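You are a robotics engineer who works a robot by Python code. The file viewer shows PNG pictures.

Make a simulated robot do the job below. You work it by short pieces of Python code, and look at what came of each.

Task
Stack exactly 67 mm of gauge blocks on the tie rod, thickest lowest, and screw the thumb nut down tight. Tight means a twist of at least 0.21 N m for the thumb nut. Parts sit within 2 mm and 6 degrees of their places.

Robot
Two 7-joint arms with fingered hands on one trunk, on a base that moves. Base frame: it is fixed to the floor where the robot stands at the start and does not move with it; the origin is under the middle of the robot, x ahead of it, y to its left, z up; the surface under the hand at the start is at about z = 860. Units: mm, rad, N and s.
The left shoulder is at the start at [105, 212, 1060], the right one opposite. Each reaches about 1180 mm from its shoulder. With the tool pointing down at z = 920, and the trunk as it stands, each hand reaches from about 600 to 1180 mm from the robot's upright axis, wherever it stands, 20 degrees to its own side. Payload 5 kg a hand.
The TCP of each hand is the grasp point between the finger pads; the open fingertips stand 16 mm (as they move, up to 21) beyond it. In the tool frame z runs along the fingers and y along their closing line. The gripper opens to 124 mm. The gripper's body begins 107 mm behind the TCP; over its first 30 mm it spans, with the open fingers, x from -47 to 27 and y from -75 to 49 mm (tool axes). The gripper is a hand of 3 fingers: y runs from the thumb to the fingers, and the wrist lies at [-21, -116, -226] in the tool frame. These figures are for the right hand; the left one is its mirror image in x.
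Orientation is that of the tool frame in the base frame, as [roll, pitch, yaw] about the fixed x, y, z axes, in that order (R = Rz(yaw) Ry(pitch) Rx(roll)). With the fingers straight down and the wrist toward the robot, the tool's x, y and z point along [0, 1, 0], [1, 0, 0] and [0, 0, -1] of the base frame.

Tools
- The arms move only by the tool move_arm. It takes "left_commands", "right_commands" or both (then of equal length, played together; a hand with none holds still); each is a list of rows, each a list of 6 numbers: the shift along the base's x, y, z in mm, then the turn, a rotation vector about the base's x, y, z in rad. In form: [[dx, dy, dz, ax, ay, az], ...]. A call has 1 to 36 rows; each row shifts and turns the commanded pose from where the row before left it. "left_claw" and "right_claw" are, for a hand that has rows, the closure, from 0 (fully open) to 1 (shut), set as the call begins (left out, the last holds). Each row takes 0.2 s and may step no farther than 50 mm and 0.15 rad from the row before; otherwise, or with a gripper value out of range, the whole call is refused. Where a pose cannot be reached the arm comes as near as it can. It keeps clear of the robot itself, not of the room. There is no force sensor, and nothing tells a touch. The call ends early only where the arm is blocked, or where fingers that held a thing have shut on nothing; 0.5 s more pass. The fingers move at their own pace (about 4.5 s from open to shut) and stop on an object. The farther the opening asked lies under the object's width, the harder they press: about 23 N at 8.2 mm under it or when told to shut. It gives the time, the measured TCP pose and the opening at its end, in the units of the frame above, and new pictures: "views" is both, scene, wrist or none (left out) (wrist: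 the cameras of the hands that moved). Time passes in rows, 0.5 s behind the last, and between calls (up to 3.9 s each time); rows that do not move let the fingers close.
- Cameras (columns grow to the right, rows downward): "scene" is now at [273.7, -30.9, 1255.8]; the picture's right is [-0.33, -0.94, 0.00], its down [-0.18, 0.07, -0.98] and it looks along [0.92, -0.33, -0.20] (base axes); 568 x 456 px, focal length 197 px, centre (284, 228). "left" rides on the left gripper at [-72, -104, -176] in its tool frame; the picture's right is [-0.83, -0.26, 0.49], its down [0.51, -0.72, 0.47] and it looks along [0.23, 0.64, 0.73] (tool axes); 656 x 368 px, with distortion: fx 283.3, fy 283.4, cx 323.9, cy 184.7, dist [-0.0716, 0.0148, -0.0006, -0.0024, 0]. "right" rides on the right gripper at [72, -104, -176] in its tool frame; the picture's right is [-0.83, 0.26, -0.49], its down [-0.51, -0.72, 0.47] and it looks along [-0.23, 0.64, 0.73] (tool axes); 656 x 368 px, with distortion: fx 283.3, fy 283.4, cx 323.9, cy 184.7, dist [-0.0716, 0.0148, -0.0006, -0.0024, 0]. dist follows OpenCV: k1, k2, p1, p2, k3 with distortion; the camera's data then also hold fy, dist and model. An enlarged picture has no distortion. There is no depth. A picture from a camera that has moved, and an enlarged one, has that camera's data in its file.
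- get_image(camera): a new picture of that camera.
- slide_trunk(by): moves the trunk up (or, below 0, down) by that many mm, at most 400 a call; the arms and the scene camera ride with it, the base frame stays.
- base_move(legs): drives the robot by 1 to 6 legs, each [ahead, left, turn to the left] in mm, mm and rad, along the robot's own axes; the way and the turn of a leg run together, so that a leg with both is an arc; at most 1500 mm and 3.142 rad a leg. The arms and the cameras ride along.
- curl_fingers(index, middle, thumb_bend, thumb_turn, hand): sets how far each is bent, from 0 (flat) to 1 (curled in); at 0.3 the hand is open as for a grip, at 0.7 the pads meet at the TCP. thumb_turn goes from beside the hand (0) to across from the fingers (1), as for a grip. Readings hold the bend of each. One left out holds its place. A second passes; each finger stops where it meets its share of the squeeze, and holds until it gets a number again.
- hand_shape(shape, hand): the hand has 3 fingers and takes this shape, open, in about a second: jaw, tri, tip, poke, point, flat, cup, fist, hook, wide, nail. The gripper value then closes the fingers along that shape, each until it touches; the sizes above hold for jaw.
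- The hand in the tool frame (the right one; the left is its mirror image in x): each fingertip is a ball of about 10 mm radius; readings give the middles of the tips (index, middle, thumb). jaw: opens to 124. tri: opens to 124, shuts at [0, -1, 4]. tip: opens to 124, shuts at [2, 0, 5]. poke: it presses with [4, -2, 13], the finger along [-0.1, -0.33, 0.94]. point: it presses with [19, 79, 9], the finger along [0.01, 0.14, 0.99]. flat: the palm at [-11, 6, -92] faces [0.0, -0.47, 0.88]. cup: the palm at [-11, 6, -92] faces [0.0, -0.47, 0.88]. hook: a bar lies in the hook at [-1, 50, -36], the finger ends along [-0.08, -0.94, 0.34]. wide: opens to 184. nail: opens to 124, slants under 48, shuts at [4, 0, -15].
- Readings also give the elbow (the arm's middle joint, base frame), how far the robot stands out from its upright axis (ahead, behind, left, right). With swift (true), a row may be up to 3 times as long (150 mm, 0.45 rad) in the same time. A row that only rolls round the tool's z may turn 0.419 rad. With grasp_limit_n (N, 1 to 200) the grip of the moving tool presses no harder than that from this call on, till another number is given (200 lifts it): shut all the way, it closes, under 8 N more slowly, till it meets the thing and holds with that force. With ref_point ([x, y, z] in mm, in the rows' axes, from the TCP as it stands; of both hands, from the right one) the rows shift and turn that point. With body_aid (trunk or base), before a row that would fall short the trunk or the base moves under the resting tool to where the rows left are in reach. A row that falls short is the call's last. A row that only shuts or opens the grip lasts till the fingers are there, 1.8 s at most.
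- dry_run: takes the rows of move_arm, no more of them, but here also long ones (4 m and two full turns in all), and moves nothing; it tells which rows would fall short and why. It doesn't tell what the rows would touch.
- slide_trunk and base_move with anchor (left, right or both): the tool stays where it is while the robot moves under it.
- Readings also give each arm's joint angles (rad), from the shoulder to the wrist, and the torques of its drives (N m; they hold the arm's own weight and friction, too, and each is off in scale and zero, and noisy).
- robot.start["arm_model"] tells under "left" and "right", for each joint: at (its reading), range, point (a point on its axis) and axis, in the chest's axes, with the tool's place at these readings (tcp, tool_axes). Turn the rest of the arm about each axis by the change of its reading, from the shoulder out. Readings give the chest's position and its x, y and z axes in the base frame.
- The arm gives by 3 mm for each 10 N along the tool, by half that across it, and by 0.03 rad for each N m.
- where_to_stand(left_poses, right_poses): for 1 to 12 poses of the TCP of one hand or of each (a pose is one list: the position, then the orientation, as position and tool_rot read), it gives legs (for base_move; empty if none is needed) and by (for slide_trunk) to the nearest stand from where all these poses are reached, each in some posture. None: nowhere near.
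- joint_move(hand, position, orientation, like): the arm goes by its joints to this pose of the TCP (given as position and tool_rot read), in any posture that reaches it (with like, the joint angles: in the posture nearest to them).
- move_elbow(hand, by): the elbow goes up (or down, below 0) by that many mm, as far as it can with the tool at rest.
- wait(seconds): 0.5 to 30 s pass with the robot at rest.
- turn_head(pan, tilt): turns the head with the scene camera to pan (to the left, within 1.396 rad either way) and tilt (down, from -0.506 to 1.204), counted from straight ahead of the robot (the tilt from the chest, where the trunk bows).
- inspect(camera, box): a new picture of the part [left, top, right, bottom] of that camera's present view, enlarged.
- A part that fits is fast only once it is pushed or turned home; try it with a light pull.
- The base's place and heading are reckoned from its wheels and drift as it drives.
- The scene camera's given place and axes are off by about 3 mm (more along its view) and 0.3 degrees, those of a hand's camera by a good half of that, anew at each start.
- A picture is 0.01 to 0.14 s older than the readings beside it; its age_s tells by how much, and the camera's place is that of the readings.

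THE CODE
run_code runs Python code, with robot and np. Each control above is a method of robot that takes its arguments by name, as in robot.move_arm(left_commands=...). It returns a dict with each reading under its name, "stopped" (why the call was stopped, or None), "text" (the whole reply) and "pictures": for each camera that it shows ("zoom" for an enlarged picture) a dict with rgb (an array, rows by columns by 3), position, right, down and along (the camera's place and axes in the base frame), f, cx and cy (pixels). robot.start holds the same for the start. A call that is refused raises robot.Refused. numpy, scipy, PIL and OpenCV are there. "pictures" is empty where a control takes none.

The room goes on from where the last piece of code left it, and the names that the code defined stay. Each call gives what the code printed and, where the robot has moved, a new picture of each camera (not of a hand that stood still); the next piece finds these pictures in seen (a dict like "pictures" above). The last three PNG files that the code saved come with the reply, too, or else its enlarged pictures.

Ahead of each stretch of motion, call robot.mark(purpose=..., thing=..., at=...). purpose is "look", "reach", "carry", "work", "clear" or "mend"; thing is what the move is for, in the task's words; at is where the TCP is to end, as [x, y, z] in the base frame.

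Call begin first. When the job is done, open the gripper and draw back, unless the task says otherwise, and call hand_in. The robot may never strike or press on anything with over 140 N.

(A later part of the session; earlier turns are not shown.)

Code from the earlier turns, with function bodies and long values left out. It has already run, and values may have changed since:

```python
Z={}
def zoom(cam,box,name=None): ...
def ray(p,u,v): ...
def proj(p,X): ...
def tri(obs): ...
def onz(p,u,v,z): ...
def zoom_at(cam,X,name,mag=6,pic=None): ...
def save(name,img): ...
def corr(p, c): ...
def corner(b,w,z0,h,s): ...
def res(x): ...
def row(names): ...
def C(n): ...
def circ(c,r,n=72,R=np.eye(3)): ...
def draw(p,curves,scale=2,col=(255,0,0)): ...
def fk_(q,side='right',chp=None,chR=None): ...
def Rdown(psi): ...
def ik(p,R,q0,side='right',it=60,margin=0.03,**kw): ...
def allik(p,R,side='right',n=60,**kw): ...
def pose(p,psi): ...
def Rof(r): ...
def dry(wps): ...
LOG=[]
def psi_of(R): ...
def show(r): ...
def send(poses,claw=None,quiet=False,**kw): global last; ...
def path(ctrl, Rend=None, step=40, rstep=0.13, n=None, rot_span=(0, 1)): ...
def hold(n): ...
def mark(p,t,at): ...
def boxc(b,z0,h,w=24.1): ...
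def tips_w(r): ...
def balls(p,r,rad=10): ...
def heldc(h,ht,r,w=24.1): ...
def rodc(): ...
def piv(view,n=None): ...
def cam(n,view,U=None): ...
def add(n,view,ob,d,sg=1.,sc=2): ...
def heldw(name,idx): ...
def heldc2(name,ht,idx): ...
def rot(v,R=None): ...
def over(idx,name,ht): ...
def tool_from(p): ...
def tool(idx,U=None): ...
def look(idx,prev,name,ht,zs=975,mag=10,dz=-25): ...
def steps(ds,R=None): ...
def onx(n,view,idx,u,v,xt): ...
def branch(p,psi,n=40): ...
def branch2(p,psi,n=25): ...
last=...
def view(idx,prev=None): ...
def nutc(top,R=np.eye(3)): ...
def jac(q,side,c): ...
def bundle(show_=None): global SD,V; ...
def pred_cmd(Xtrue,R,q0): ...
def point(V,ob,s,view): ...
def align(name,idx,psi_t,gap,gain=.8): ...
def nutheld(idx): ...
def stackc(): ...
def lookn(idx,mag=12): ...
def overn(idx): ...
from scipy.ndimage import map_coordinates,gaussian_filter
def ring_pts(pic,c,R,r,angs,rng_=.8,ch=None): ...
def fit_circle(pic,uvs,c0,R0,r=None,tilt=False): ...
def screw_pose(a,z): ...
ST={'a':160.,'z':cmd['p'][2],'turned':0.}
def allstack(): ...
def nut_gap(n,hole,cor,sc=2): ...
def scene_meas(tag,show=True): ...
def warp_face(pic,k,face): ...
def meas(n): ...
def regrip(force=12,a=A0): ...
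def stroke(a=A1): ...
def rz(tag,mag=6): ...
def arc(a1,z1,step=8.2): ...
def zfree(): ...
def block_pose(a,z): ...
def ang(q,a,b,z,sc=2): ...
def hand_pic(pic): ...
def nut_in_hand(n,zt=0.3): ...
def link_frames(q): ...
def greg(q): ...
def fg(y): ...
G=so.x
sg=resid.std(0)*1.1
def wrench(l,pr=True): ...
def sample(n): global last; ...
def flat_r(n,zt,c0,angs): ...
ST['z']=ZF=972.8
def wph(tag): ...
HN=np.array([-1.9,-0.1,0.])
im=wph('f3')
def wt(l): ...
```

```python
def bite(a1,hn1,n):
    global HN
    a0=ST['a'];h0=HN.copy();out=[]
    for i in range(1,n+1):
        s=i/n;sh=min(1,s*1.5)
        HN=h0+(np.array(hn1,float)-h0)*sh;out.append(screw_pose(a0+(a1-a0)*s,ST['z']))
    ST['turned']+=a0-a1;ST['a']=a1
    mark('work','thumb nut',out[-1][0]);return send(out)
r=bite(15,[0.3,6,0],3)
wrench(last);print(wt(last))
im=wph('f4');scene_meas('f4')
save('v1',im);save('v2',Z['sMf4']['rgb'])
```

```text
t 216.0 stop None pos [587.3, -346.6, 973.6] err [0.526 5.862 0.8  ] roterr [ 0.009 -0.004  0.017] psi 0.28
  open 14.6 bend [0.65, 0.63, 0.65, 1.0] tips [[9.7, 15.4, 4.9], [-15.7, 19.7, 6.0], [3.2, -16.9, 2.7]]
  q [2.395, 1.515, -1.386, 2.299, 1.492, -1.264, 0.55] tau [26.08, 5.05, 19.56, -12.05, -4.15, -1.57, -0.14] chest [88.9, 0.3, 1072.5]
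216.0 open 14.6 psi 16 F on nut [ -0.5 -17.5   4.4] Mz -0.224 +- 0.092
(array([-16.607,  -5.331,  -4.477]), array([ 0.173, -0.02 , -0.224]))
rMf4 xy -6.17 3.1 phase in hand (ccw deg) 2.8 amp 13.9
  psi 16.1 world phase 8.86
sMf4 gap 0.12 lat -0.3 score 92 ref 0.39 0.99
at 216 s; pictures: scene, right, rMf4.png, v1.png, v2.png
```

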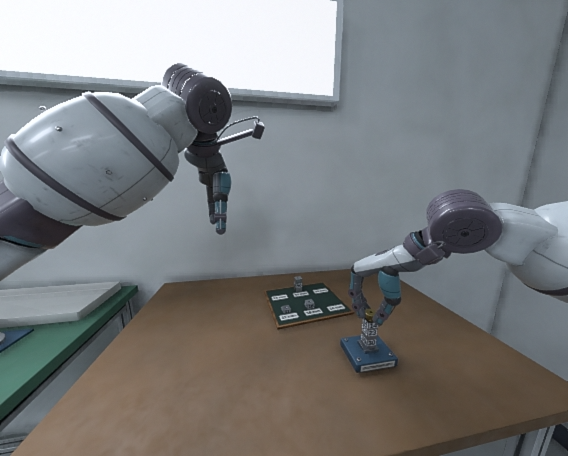

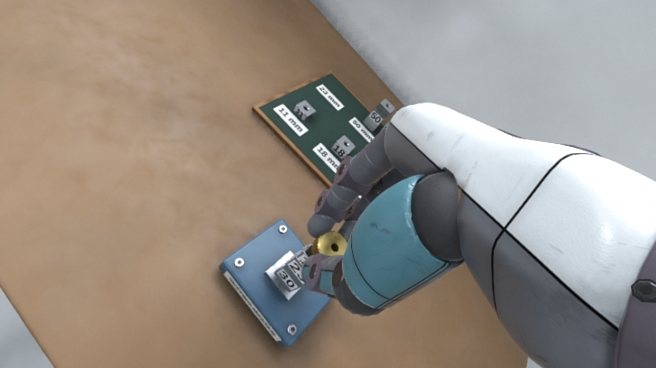

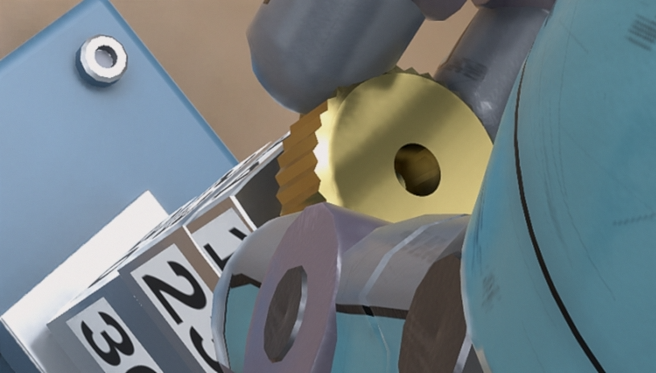

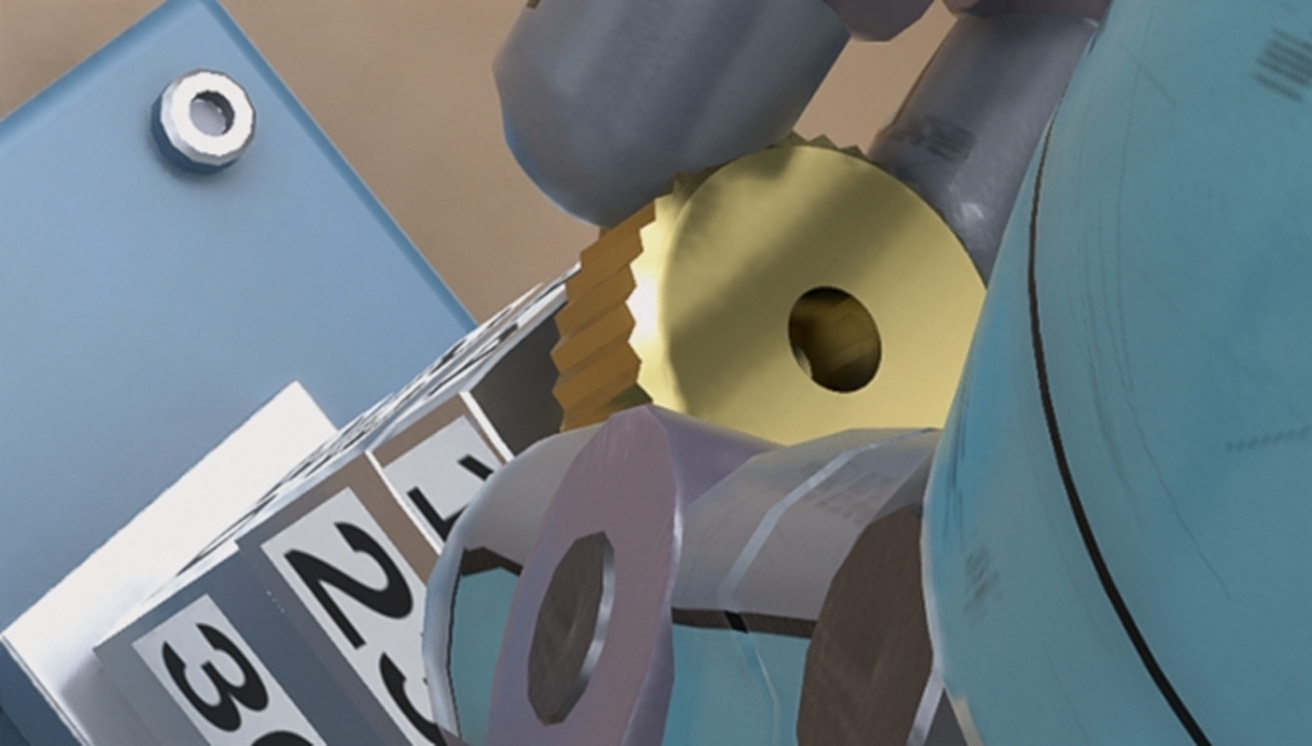

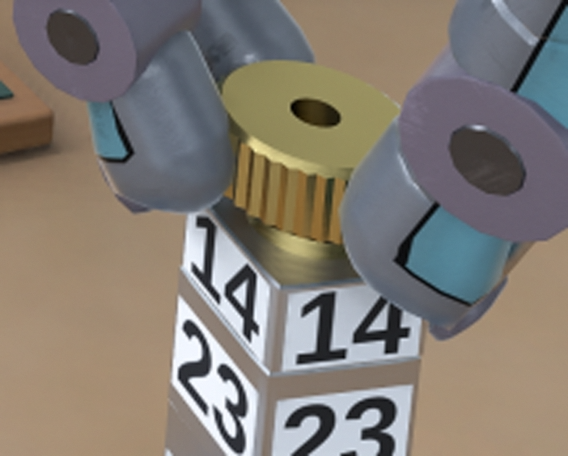

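```python
ks=[k for k in Z if k.startswith('sM')];print(ks)
import cv2
def hole(k):
    g=Z[k]['rgb'].astype(float);v=g.mean(2)
    sub=gaussian_filter(v,1)[60:160,240:400]
    from scipy.ndimage import label,center_of_mass
    T=v[95:128,285:345]
    return v
ref=Z['sMf1']['rgb'].astype(np.float32)
def off(k,box):
    T=ref[box[1]:box[3],box[0]:box[2]];m=cv2.matchTemplate(Z[k]['rgb'].astype(np.float32),T,cv2.TM_CCOEFF_NORMED)
    y,x=np.unravel_index(m.argmax(),m.shape)
    f=lambda a,b,c:(a-c)/(2*(a-2*b+c))
    if 0<y<m.shape[0]-1 and 0<x<m.shape[1]-1: return x+f(*m[y,x-1:x+2])-box[0],y+f(*m[y-1:y+2,x])-box[1],m.max()
    return x-box[0],y-box[1],m.max()
rows=[]
for k in ks[-12:]:
    o=off(k,(270,85,360,140));o2=off(k,(200,385,400,435))
    M=np.float32([[1,0,-o[0]],[0,1,-o[1]]]);w=cv2.warpAffine(Z[k]['rgb'],M,(568,456),flags=cv2.INTER_CUBIC)
    c=cv2.resize(w[150:255,215:425],None,fx=2,fy=2,interpolation=cv2.INTER_CUBIC).copy();cv2.putText(c,k,(5,20),0,.7,(255,0,0),2);rows.append(c)
    # phase
    th=np.radians(np.arange(-30,10,.25));x=315.5+97*np.sin(th)
    v=np.zeros(len(th))
    for dy in range(0,25,3):
        y=140+dy+50*np.cos(th)+22*np.sin(th);v+=map_coordinates(w[...,0].astype(float),[y,x-0.1*(28+dy)],order=1)
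    v-=gaussian_filter(v,25);cc=np.sum(v*np.exp(1j*36*th))
    print(k,np.round(o,2),np.round(o2,2),'phase %.2f amp %.1f'%((np.degrees(np.angle(cc))/36)%10,abs(cc)/len(th)/9))
save('cmp',np.vstack([np.hstack(rows[i:i+3]) for i in range(0,12,3)]))
```

```text
['sMo230', 'sMb', 'sMo378', 'sMo526', 'sMo674', 'sMo822', 'sMo970', 'sMo1118', 'sMo1266', 'sMc', 'sMe', 'sMf', 'sMg', 'sMi', 'sMk', 'sMm', 'sMf1', 'sMf2', 'sMf3', 'sMf4']
sMo1266 [ 3.54 -5.21  0.99] [ 3.76 -0.97  0.98] phase 2.94 amp 4.8
sMc [-7.25  0.35  0.99] [-5.94  1.86  0.98] phase 5.25 amp 3.1
sMe [-8.51  0.78  0.99] [-7.84  1.48  0.99] phase 5.87 amp 7.8
sMf [-0.77 -4.86  0.93] [-0.96  2.2   0.95] phase 0.96 amp 5.0
sMg [15.97 39.25  0.56] [-6.78  0.61  0.98] phase 1.38 amp 5.4
sMi [-5.37 -1.95  0.94] [-6.79  5.27  0.93] phase 9.00 amp 9.2
sMk [-6.6  -1.02  0.99] [-6.63 -0.13  0.99] phase 8.85 amp 2.4
sMm [-3.45  0.68  0.99] [-3.9   0.35  0.99] phase 6.76 amp 5.1
sMf1 [ 0. -0.  1.] [0. 0. 1.] phase 0.44 amp 8.9
sMf2 [-5.7  -0.03  1.  ] [-5.76 -0.43  0.99] phase 9.56 amp 5.2
sMf3 [-5.87  0.76  0.99] [-6.03  0.31  0.99] phase 9.34 amp 4.4
sMf4 [-0.63  1.9   0.99] [-1.42  2.1   0.99] phase 5.00 amp 6.3
at 216 s; pictures: cmp.png
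```

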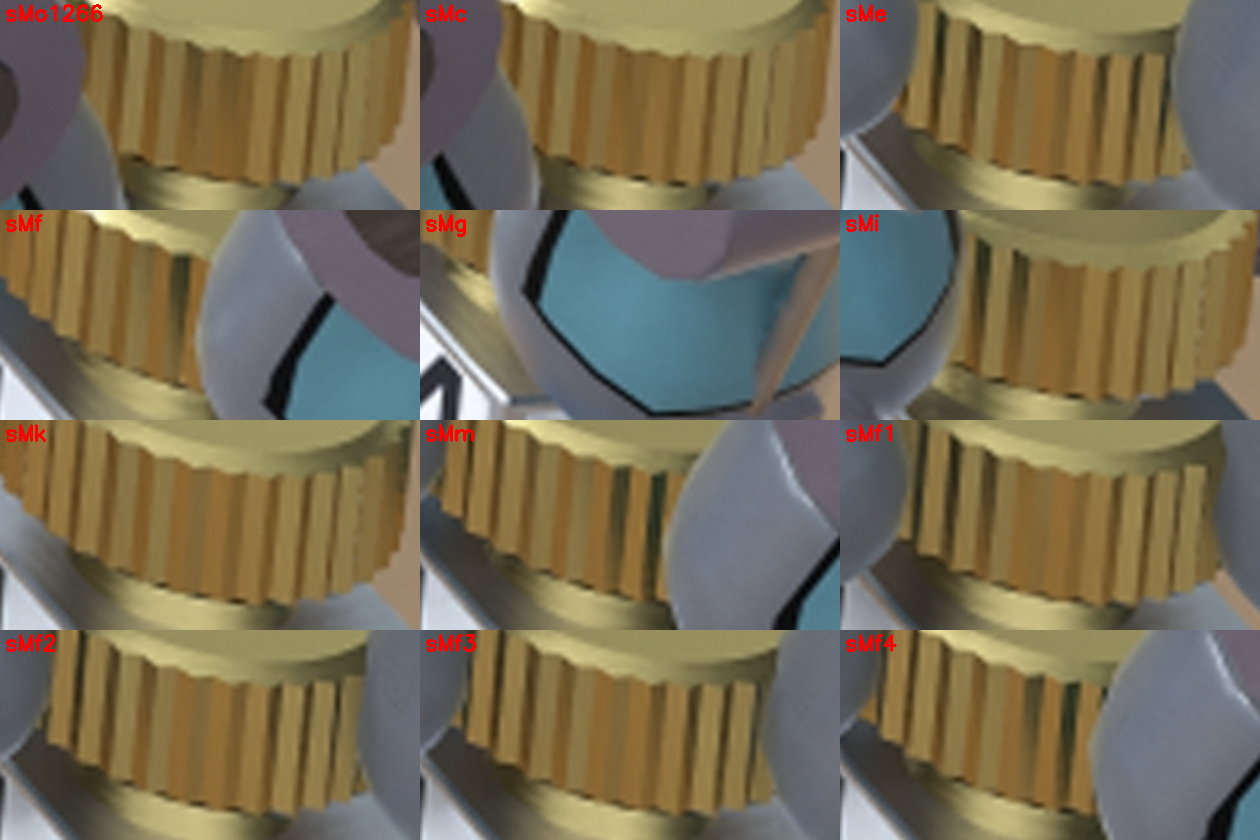

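```python
def strips(keys):
    rows=[]
    for k in keys:
        o=off(k,(270,85,360,140))
        M=np.float32([[1,0,-o[0]],[0,1,-o[1]]]);w=cv2.warpAffine(Z[k]['rgb'],M,(568,456),flags=cv2.INTER_CUBIC)
        th=np.radians(np.arange(-60,20,.08));x=315.5+97*np.sin(th)
        dys=np.arange(-25,48,.5)
        img=np.stack([np.stack([map_coordinates(w[...,c].astype(float),[140+dy+50*np.cos(th)+22*np.sin(th),x-0.085*(28+dy)],order=3) for dy in dys]) for c in range(3)],-1)
        sel=(th>np.radians(-50))&(th<=np.radians(-20));v=img[50:100,:,0].mean(0)+img[50:100,:,1].mean(0);v=v-gaussian_filter(v,80)
        cc=np.sum((v*np.exp(1j*36*th))[sel]);print(k,'phase %.2f'%((np.degrees(np.angle(cc))/36)%10))
        c=np.clip(img,0,255).astype(np.uint8).copy();cv2.putText(c,k,(5,20),0,.7,(255,0,0),2)
        for a in range(0,1000,125):c[::4,a]=(0,0,255)
        rows.append(c)
    save('cmp',np.vstack(rows))
strips(['sMi','sMk','sMm','sMf1','sMf2','sMf3','sMf4'])
```

```text
sMi phase 7.82
sMk phase 7.63
sMm phase 7.47
sMf1 phase 8.94
sMf2 phase 8.08
sMf3 phase 7.74
sMf4 phase 5.56
at 216 s; pictures: cmp.png
```

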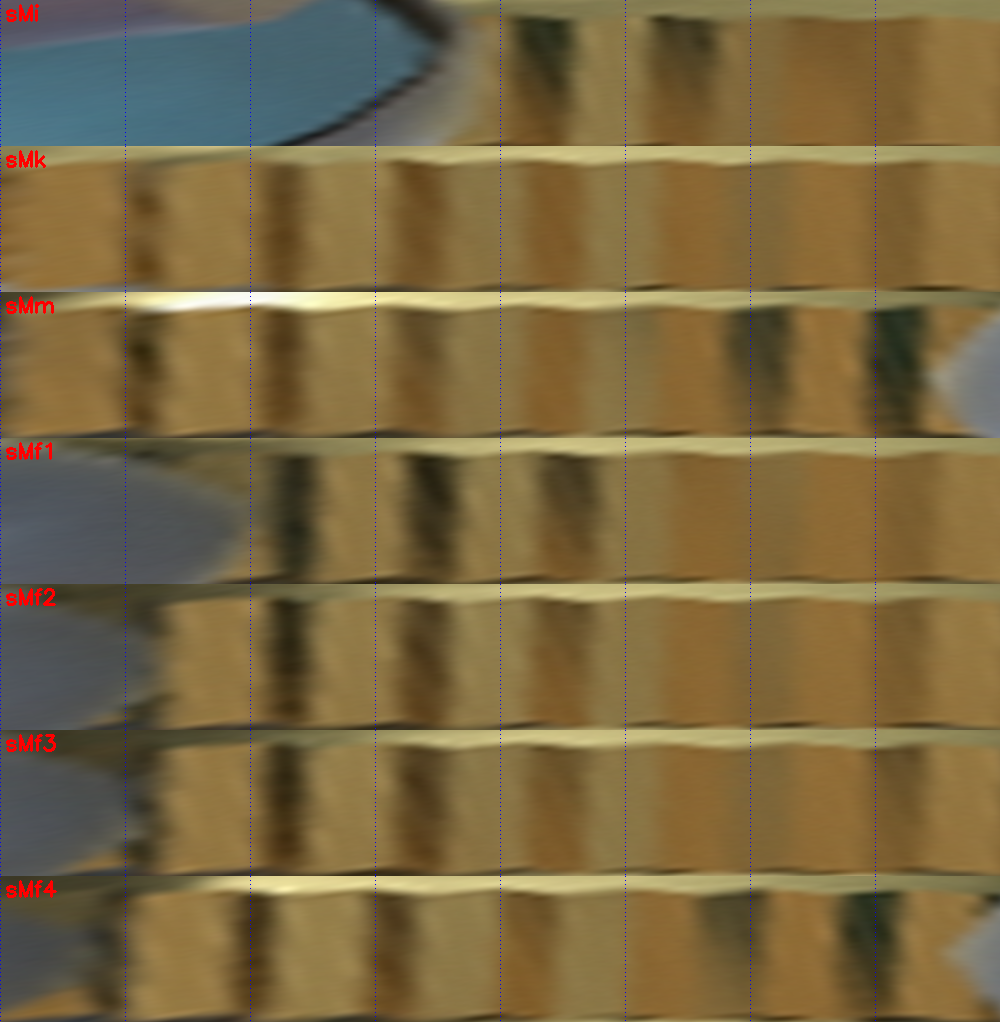

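```python
HN=np.array([-2.6,-0.1,0.])
mark('reach','thumb nut',screw_pose(46,ZF)[0])
p0=screw_pose(15,ZF)
r=send([p0]*5+arc(46,ZF),claw=0.72)
wrench(r);scene_meas('g0');wph('g0')
if not r['stopped']:
    rows=hold(7);h0=HN.copy()
    for s in np.linspace(0,1,8)[1:]:
        HN=h0+(np.array([-2.6,13,0])-h0)*s;rows.append(screw_pose(46,ZF))
    mark('work','thumb nut',rows[-1][0])
    r=send(rows,claw=1.0)
    wrench(last);print(wt(last))
    im=wph('g1');scene_meas('g1')
    save('v1',im);save('v2',Z['sMg1']['rgb']);strips(['sMf1','sMf3','sMf4','sMg0','sMg1'])
```

```text
t 218.4 stop None pos [590.9, -348.9, 975.4] err [ 0.209 -0.158  2.6  ] roterr [-0.003 -0.005  0.008] psi 0.813
  open 36.0 bend [0.59, 0.59, 0.58, 1.0] tips [[8.3, 27.0, 4.9], [-15.1, 27.7, 5.7], [0.2, -28.9, 3.4]]
  q [2.332, 1.494, -1.353, 2.15, 1.84, -1.199, -0.136] tau [26.94, -1.93, 19.54, -3.27, -0.06, 0.7, 0.47] chest [89.4, -0.1, 1072.7]
218.4 open 36.0 psi 47 F on nut [-0.7  0.3  0.3] Mz -0.106 +- 0.094
sMg0 gap 0.26 lat -0.3 score 92 ref 0.53 0.99
rMg0 xy -3.9 1.84 phase in hand (ccw deg) 6.59 amp 0.8
  psi 46.6 world phase 3.18
t 222.7 stop None pos [586.5, -352.4, 974.2] err [4.909 5.765 1.4  ] roterr [ 0.003 -0.01   0.006] psi 0.811
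  open 18.9 bend [0.61, 0.63, 0.64, 1.0] tips [[7.9, 22.2, 5.9], [-16.7, 20.0, 4.6], [-1.2, -16.4, 2.3]]
  q [2.327, 1.518, -1.346, 2.159, 1.852, -1.19, -0.152] tau [25.3, 6.13, 17.66, -6.29, -0.51, -2.28, 0.11] chest [89.2, 1.5, 1072.9]
222.7 open 18.9 psi 46 F on nut [-10.5 -12.9   1. ] Mz 0.042 +- 0.095
(array([ -1.284, -16.559,  -1.055]), array([ 0.166, -0.016,  0.042]))
rMg1 xy -4.24 2.93 phase in hand (ccw deg) 1.56 amp 5.7
  psi 46.5 world phase 8.04
sMg1 gap 0.12 lat -0.3 score 95 ref 0.37 0.99
sMf1 phase 8.94
sMf3 phase 7.74
sMf4 phase 5.56
sMg0 phase 6.64
sMg1 phase 7.20
at 223 s; pictures: scene, right, v1.png, v2.png, cmp.png
```

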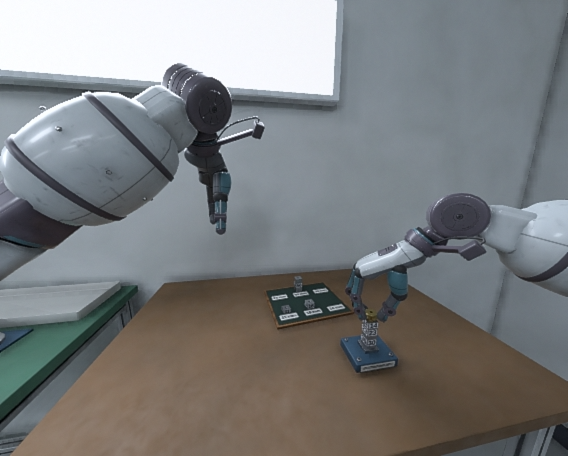

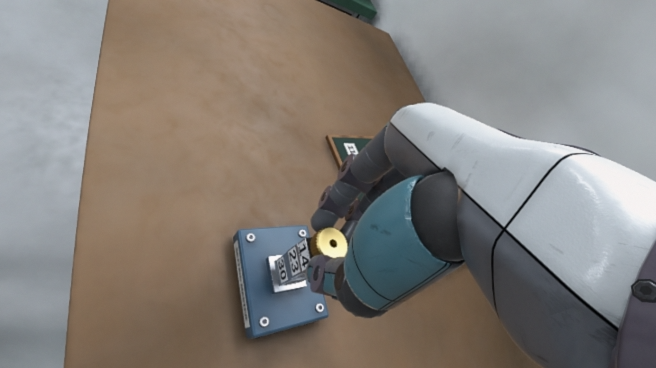

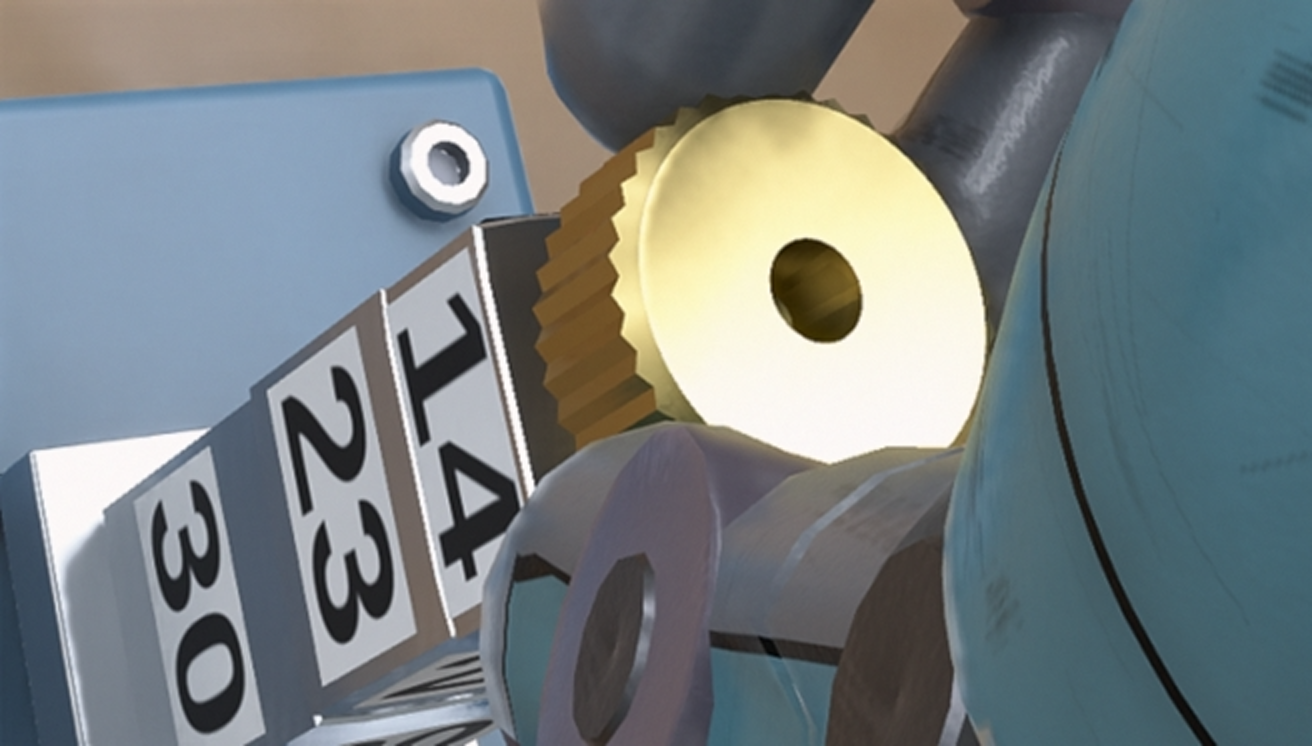

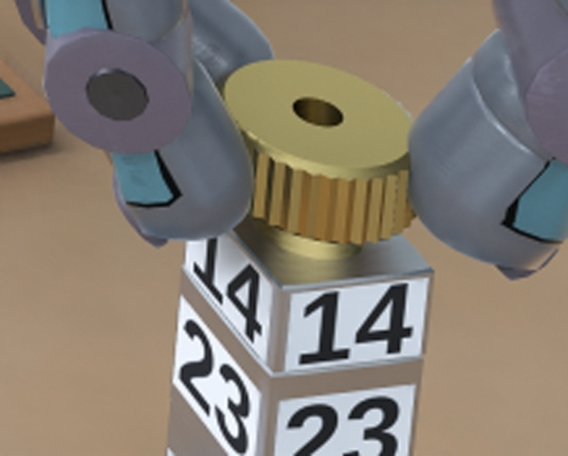

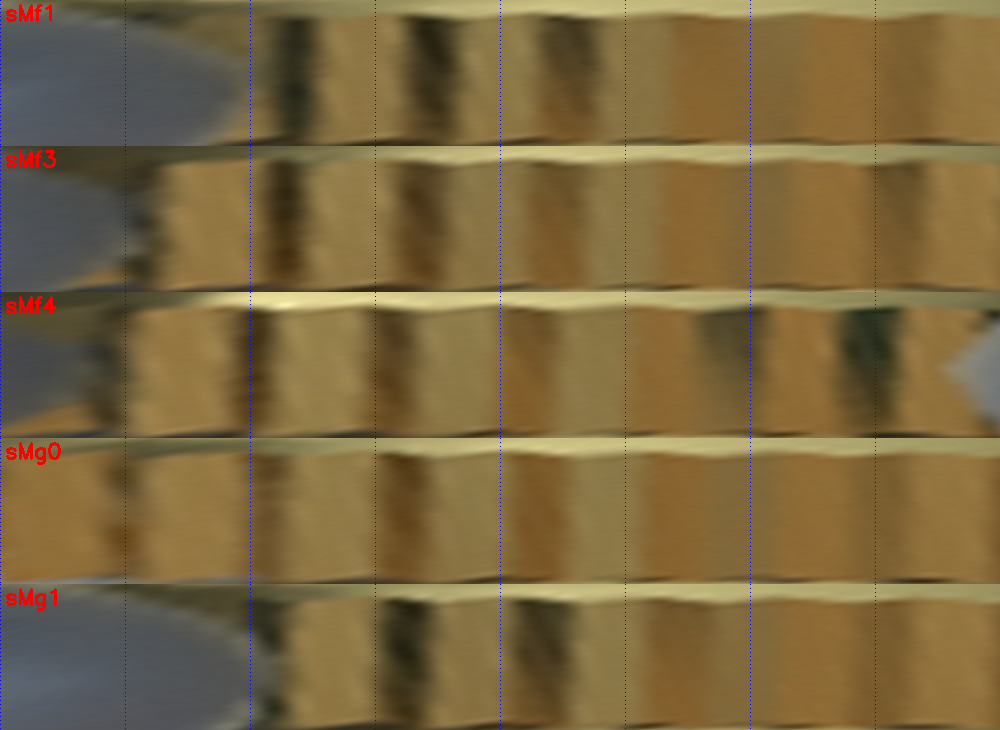

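```python
def bite(a1,hn1,n):
    global HN
    a0=ST['a'];h0=HN.copy();out=[]
    for i in range(1,n+1):
        s=i/n;sh=np.array([s,min(1,s*2),0])
        HN=h0+(np.array(hn1,float)-h0)*sh;out.append(screw_pose(a0+(a1-a0)*s**1.3,ST['z']))
    ST['turned']+=a0-a1;ST['a']=a1
    mark('work','thumb nut',out[-1][0]);return send(out)
r=bite(28,[1.0,18,0],6)
wrench(last);print(wt(last))
im=wph('g2');scene_meas('g2')
save('v1',im);save('v2',Z['sMg2']['rgb']);strips(['sMf4','sMg0','sMg1','sMg2'])
```

```text
t 224.3 stop None pos [581.5, -351.1, 974.8] err [4.432 8.853 2.   ] roterr [ 0.007 -0.01   0.018] psi 0.508
  open 20.5 bend [0.6, 0.59, 0.64, 1.0] tips [[9.2, 23.8, 6.4], [-17.1, 25.5, 5.9], [-2.0, -11.9, 1.2]]
  q [2.32, 1.545, -1.318, 2.253, 1.649, -1.197, 0.239] tau [21.49, 12.38, 16.35, -8.92, -2.55, -3.47, -0.2] chest [89.5, 2.4, 1072.1]
224.3 open 20.5 psi 29 F on nut [-11.3 -21.3   0.1] Mz -0.274 +- 0.094
(array([-13.064, -20.237,  -0.255]), array([ 0.269, -0.127, -0.274]))
rMg2 xy -3.52 -2.63 phase in hand (ccw deg) 3.2 amp 12.2
  psi 29.1 world phase 2.32
sMg2 gap -0.06 lat 0.0 score 95 ref 0.46 0.99
sMf4 phase 5.56
sMg0 phase 6.64
sMg1 phase 7.20
sMg2 phase 6.05
at 224 s; pictures: scene, right, v1.png, v2.png, cmp.png
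```

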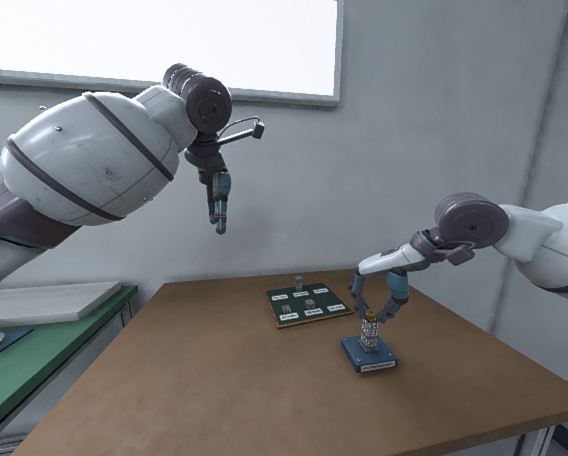

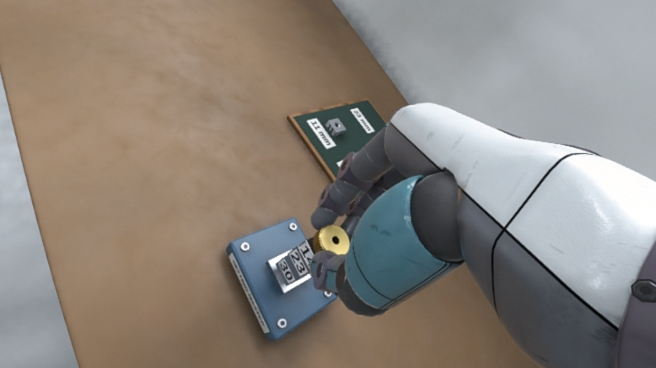

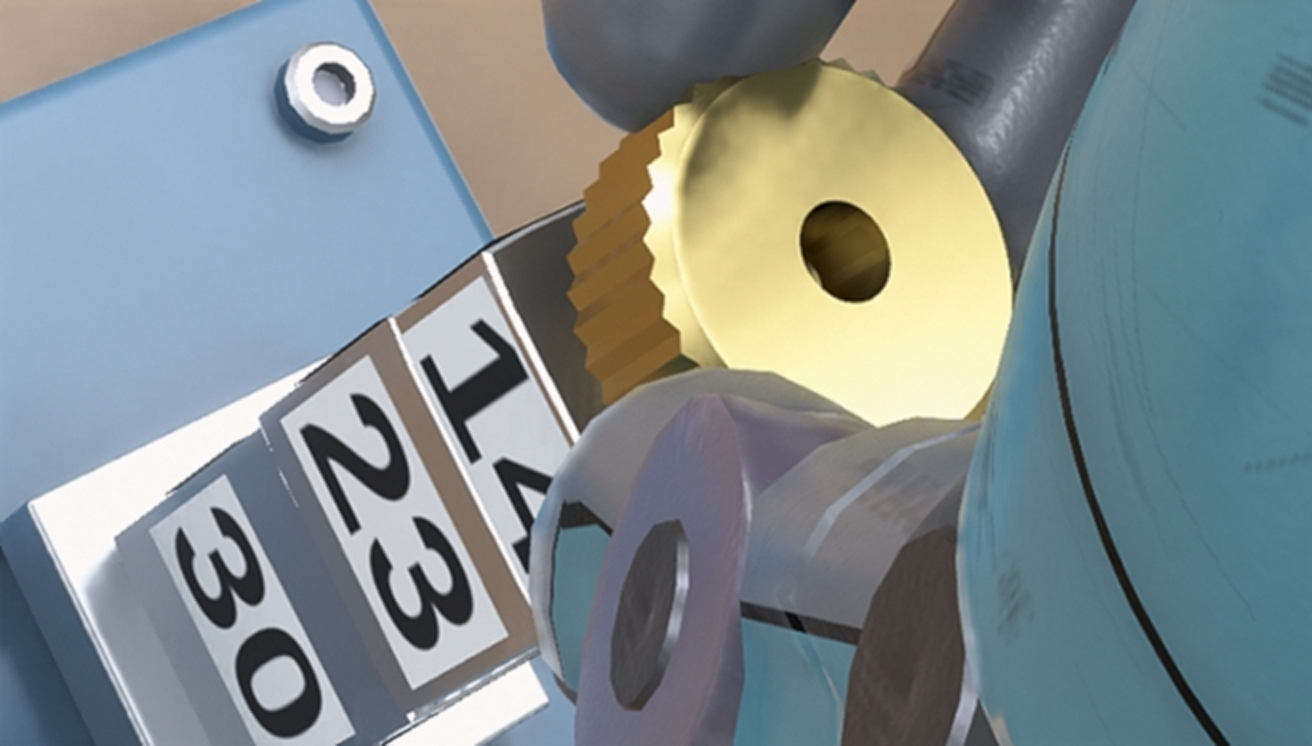

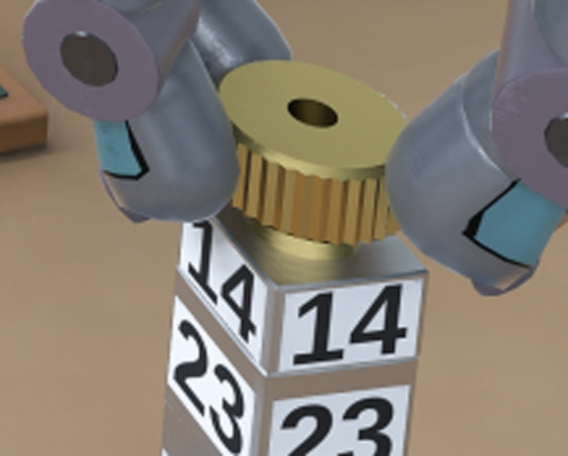

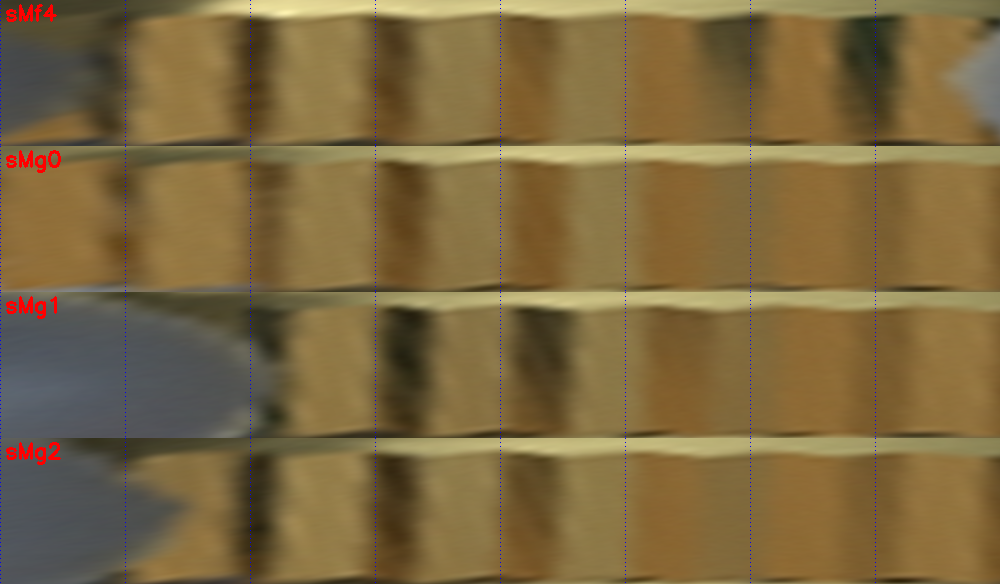

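```python
r=bite(21,[3.5,18,0],2)
wrench(last);print(wt(last))
im=rz('g3');scene_meas('g3')
save('v1',im);save('v2',Z['sMg3']['rgb']);strips(['sMg0','sMg1','sMg2','sMg3'])
q=robot.get_image(camera='scene');print(q['text'][:600])
```

```text
t 225.1 stop None pos [580.4, -350.8, 974.0] err [3.458 9.538 1.2  ] roterr [ 0.011 -0.006  0.025] psi 0.393
  open 20.2 bend [0.6, 0.59, 0.65, 1.0] tips [[9.8, 23.9, 6.2], [-17.1, 25.5, 5.9], [-3.6, -11.9, 0.9]]
  q [2.314, 1.545, -1.307, 2.281, 1.574, -1.223, 0.391] tau [21.05, 12.15, 15.94, -10.91, -2.98, -3.75, -0.29] chest [89.5, 2.7, 1072.1]
225.1 open 20.2 psi 23 F on nut [-10.  -22.5  -0.6] Mz -0.290 +- 0.093
(array([-16.917, -17.858,   0.362]), array([ 0.284, -0.037, -0.29 ]))
sMg3 gap -0.04 lat 0.0 score 90 ref 0.53 0.99
sMg0 phase 6.64
sMg1 phase 7.20
sMg2 phase 6.05
sMg3 phase 5.72
taken
at 225 s; pictures: scene, right, v1.png, v2.png, cmp.png
```

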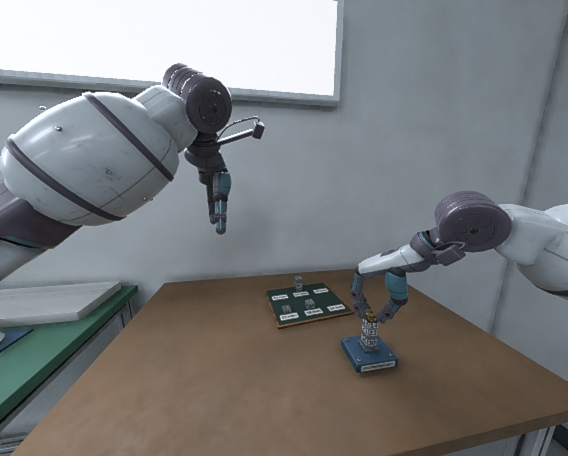

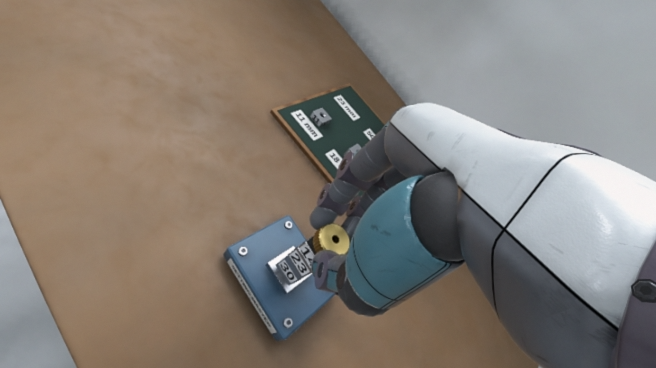

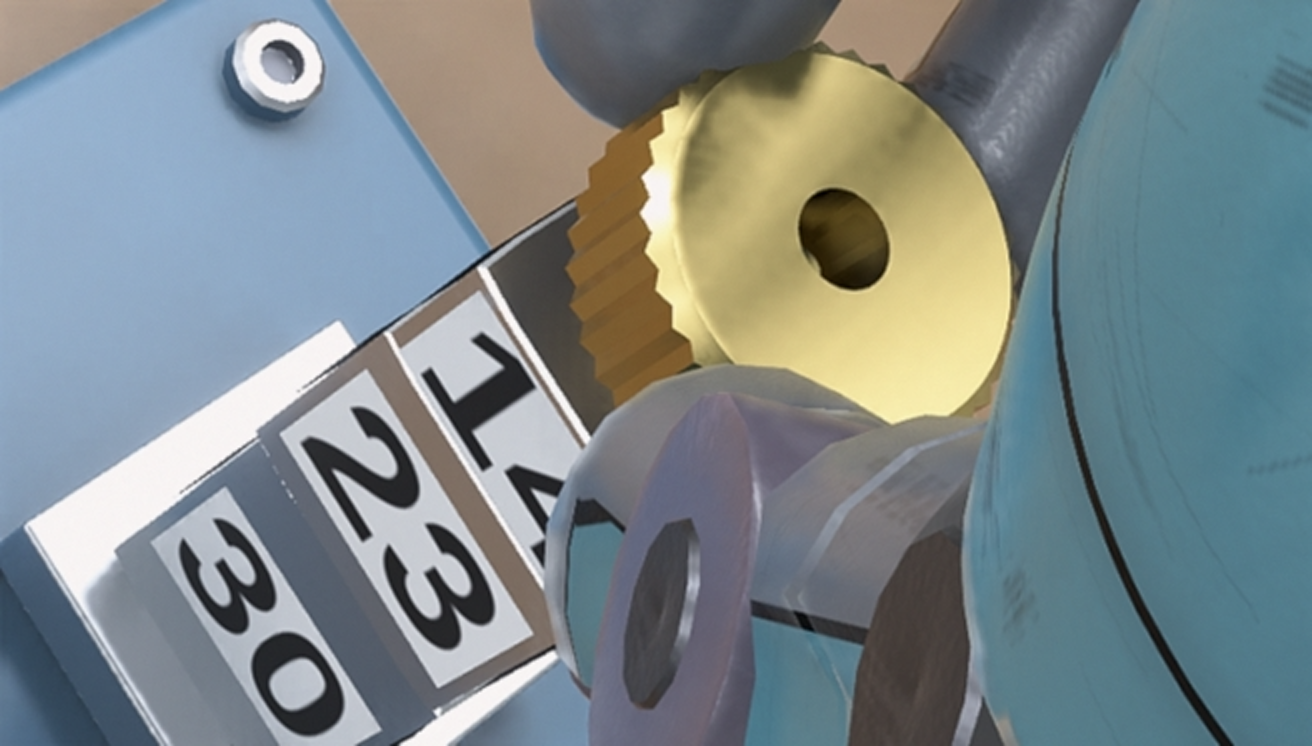

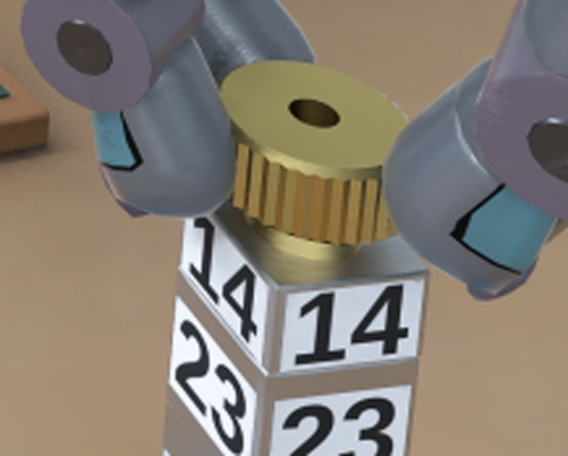

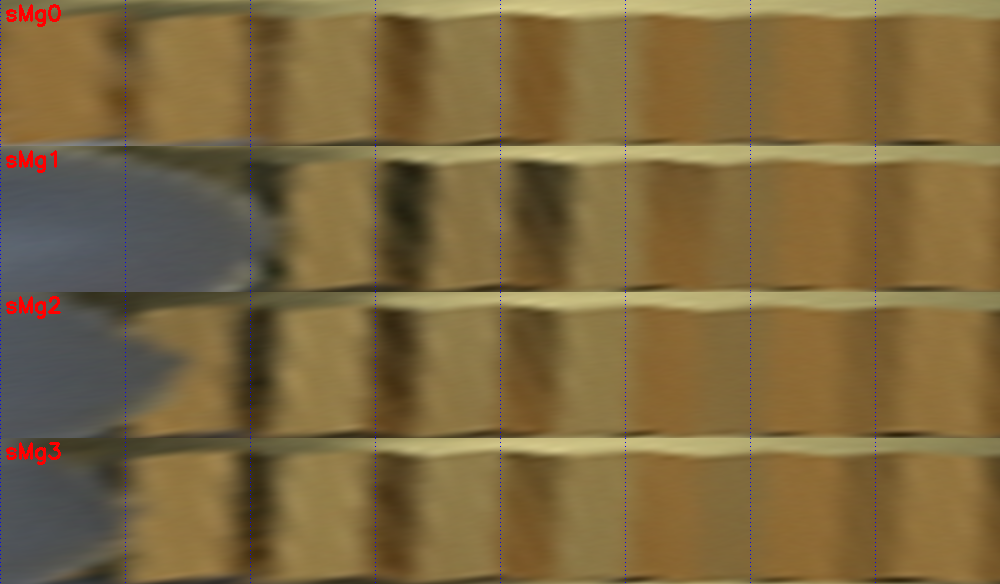

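```python
def nut_xy(n,zt):
    q=hand_pic(Z[n]);g=gaussian_filter(q['rgb'].astype(float).mean(2),.7)
    def sc(x,y):
        uv=proj(q,np.vstack([circ([x,y,zt],3.1,40),circ([x,y,zt],3.7,40)]));v=map_coordinates(g,[uv[:,1]-.5,uv[:,0]-.5],order=1);return (v[40:]-v[:40]).mean()
    _,x,y=max((sc(x,y),x,y) for x in np.arange(-10,0,.25) for y in np.arange(-4,12,.25))
    uv=ring_pts(q,np.array([x,y,zt]),np.eye(3),3.4,np.radians(np.arange(0,360,10)),.45);yy,_=fit_circle(q,uv,np.array([x,y,zt]),np.eye(3))
    return q,x+yy[0],y+yy[1]
tags={'m':208.3,'f0':209.6,'f1':213.7,'f2':214.5,'f3':215.0,'f4':216.0,'g0':218.4,'g1':222.7,'g2':224.3,'g3':225.1}
NX={};ims=[];ims2=[];TOP={}
for t,c in tags.items():
    if 'rM'+t not in Z: print('no',t);continue
    l=[l for l in LOG if abs(l.get('clock',0)-c)<.05][-1];zt=l['right_position'][2]-973.9
    q,x,y=nut_xy('rM'+t,zt);NX[t]=(x,y,zt,l);print(t,round(x,2),round(y,2),round(zt,1))
    R=Rof(l['right_tool_rot']);u=np.arange(-15,15,.1);X,Y=np.meshgrid(u,-u)
    P=np.stack([X.ravel(),Y.ravel(),0*X.ravel()],1)@R+[x,y,zt];uv=proj(q,P)
    im=np.stack([map_coordinates(q['rgb'][...,k].astype(float),[uv[:,1]-.5,uv[:,0]-.5],order=1).reshape(X.shape) for k in range(3)],-1)
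    rr=np.hypot(X,Y);m=((rr>4)&(rr<11.3)).astype(float);g=np.log(im[...,2]+im[...,1]+5)
    nf=lambda s:gaussian_filter(g*m,s)/(gaussian_filter(m,s)+1e-6)
    hp=(nf(1.5)-nf(7))*m;TOP[t]=hp
    a=np.clip(128+hp*9000,0,255).astype(np.uint8);a=np.dstack([a]*3).copy();cv2.putText(a,t,(5,20),0,.7,(255,0,0),2)
    ims.append(im.astype(np.uint8));ims2.append(a)
n=len(ims)
while len(ims)<10: ims.append(0*ims[0]);ims2.append(0*ims2[0])
save('tops',np.vstack([np.hstack(ims[:5]),np.hstack(ims2[:5]),np.hstack(ims[5:]),np.hstack(ims2[5:])]))
```

```text
m -6.95 0.96 -1.3
f0 -3.26 0.14 -0.9
f1 -3.91 1.51 -0.6
f2 -4.97 1.43 -0.6
f3 -5.48 1.45 -0.6
f4 -5.88 4.19 -0.3
g0 -3.9 1.83 1.5
g1 -3.99 6.99 0.3
g2 -5.49 10.97 0.9
g3 -4.82 11.23 0.1
at 225 s; pictures: tops.png
```

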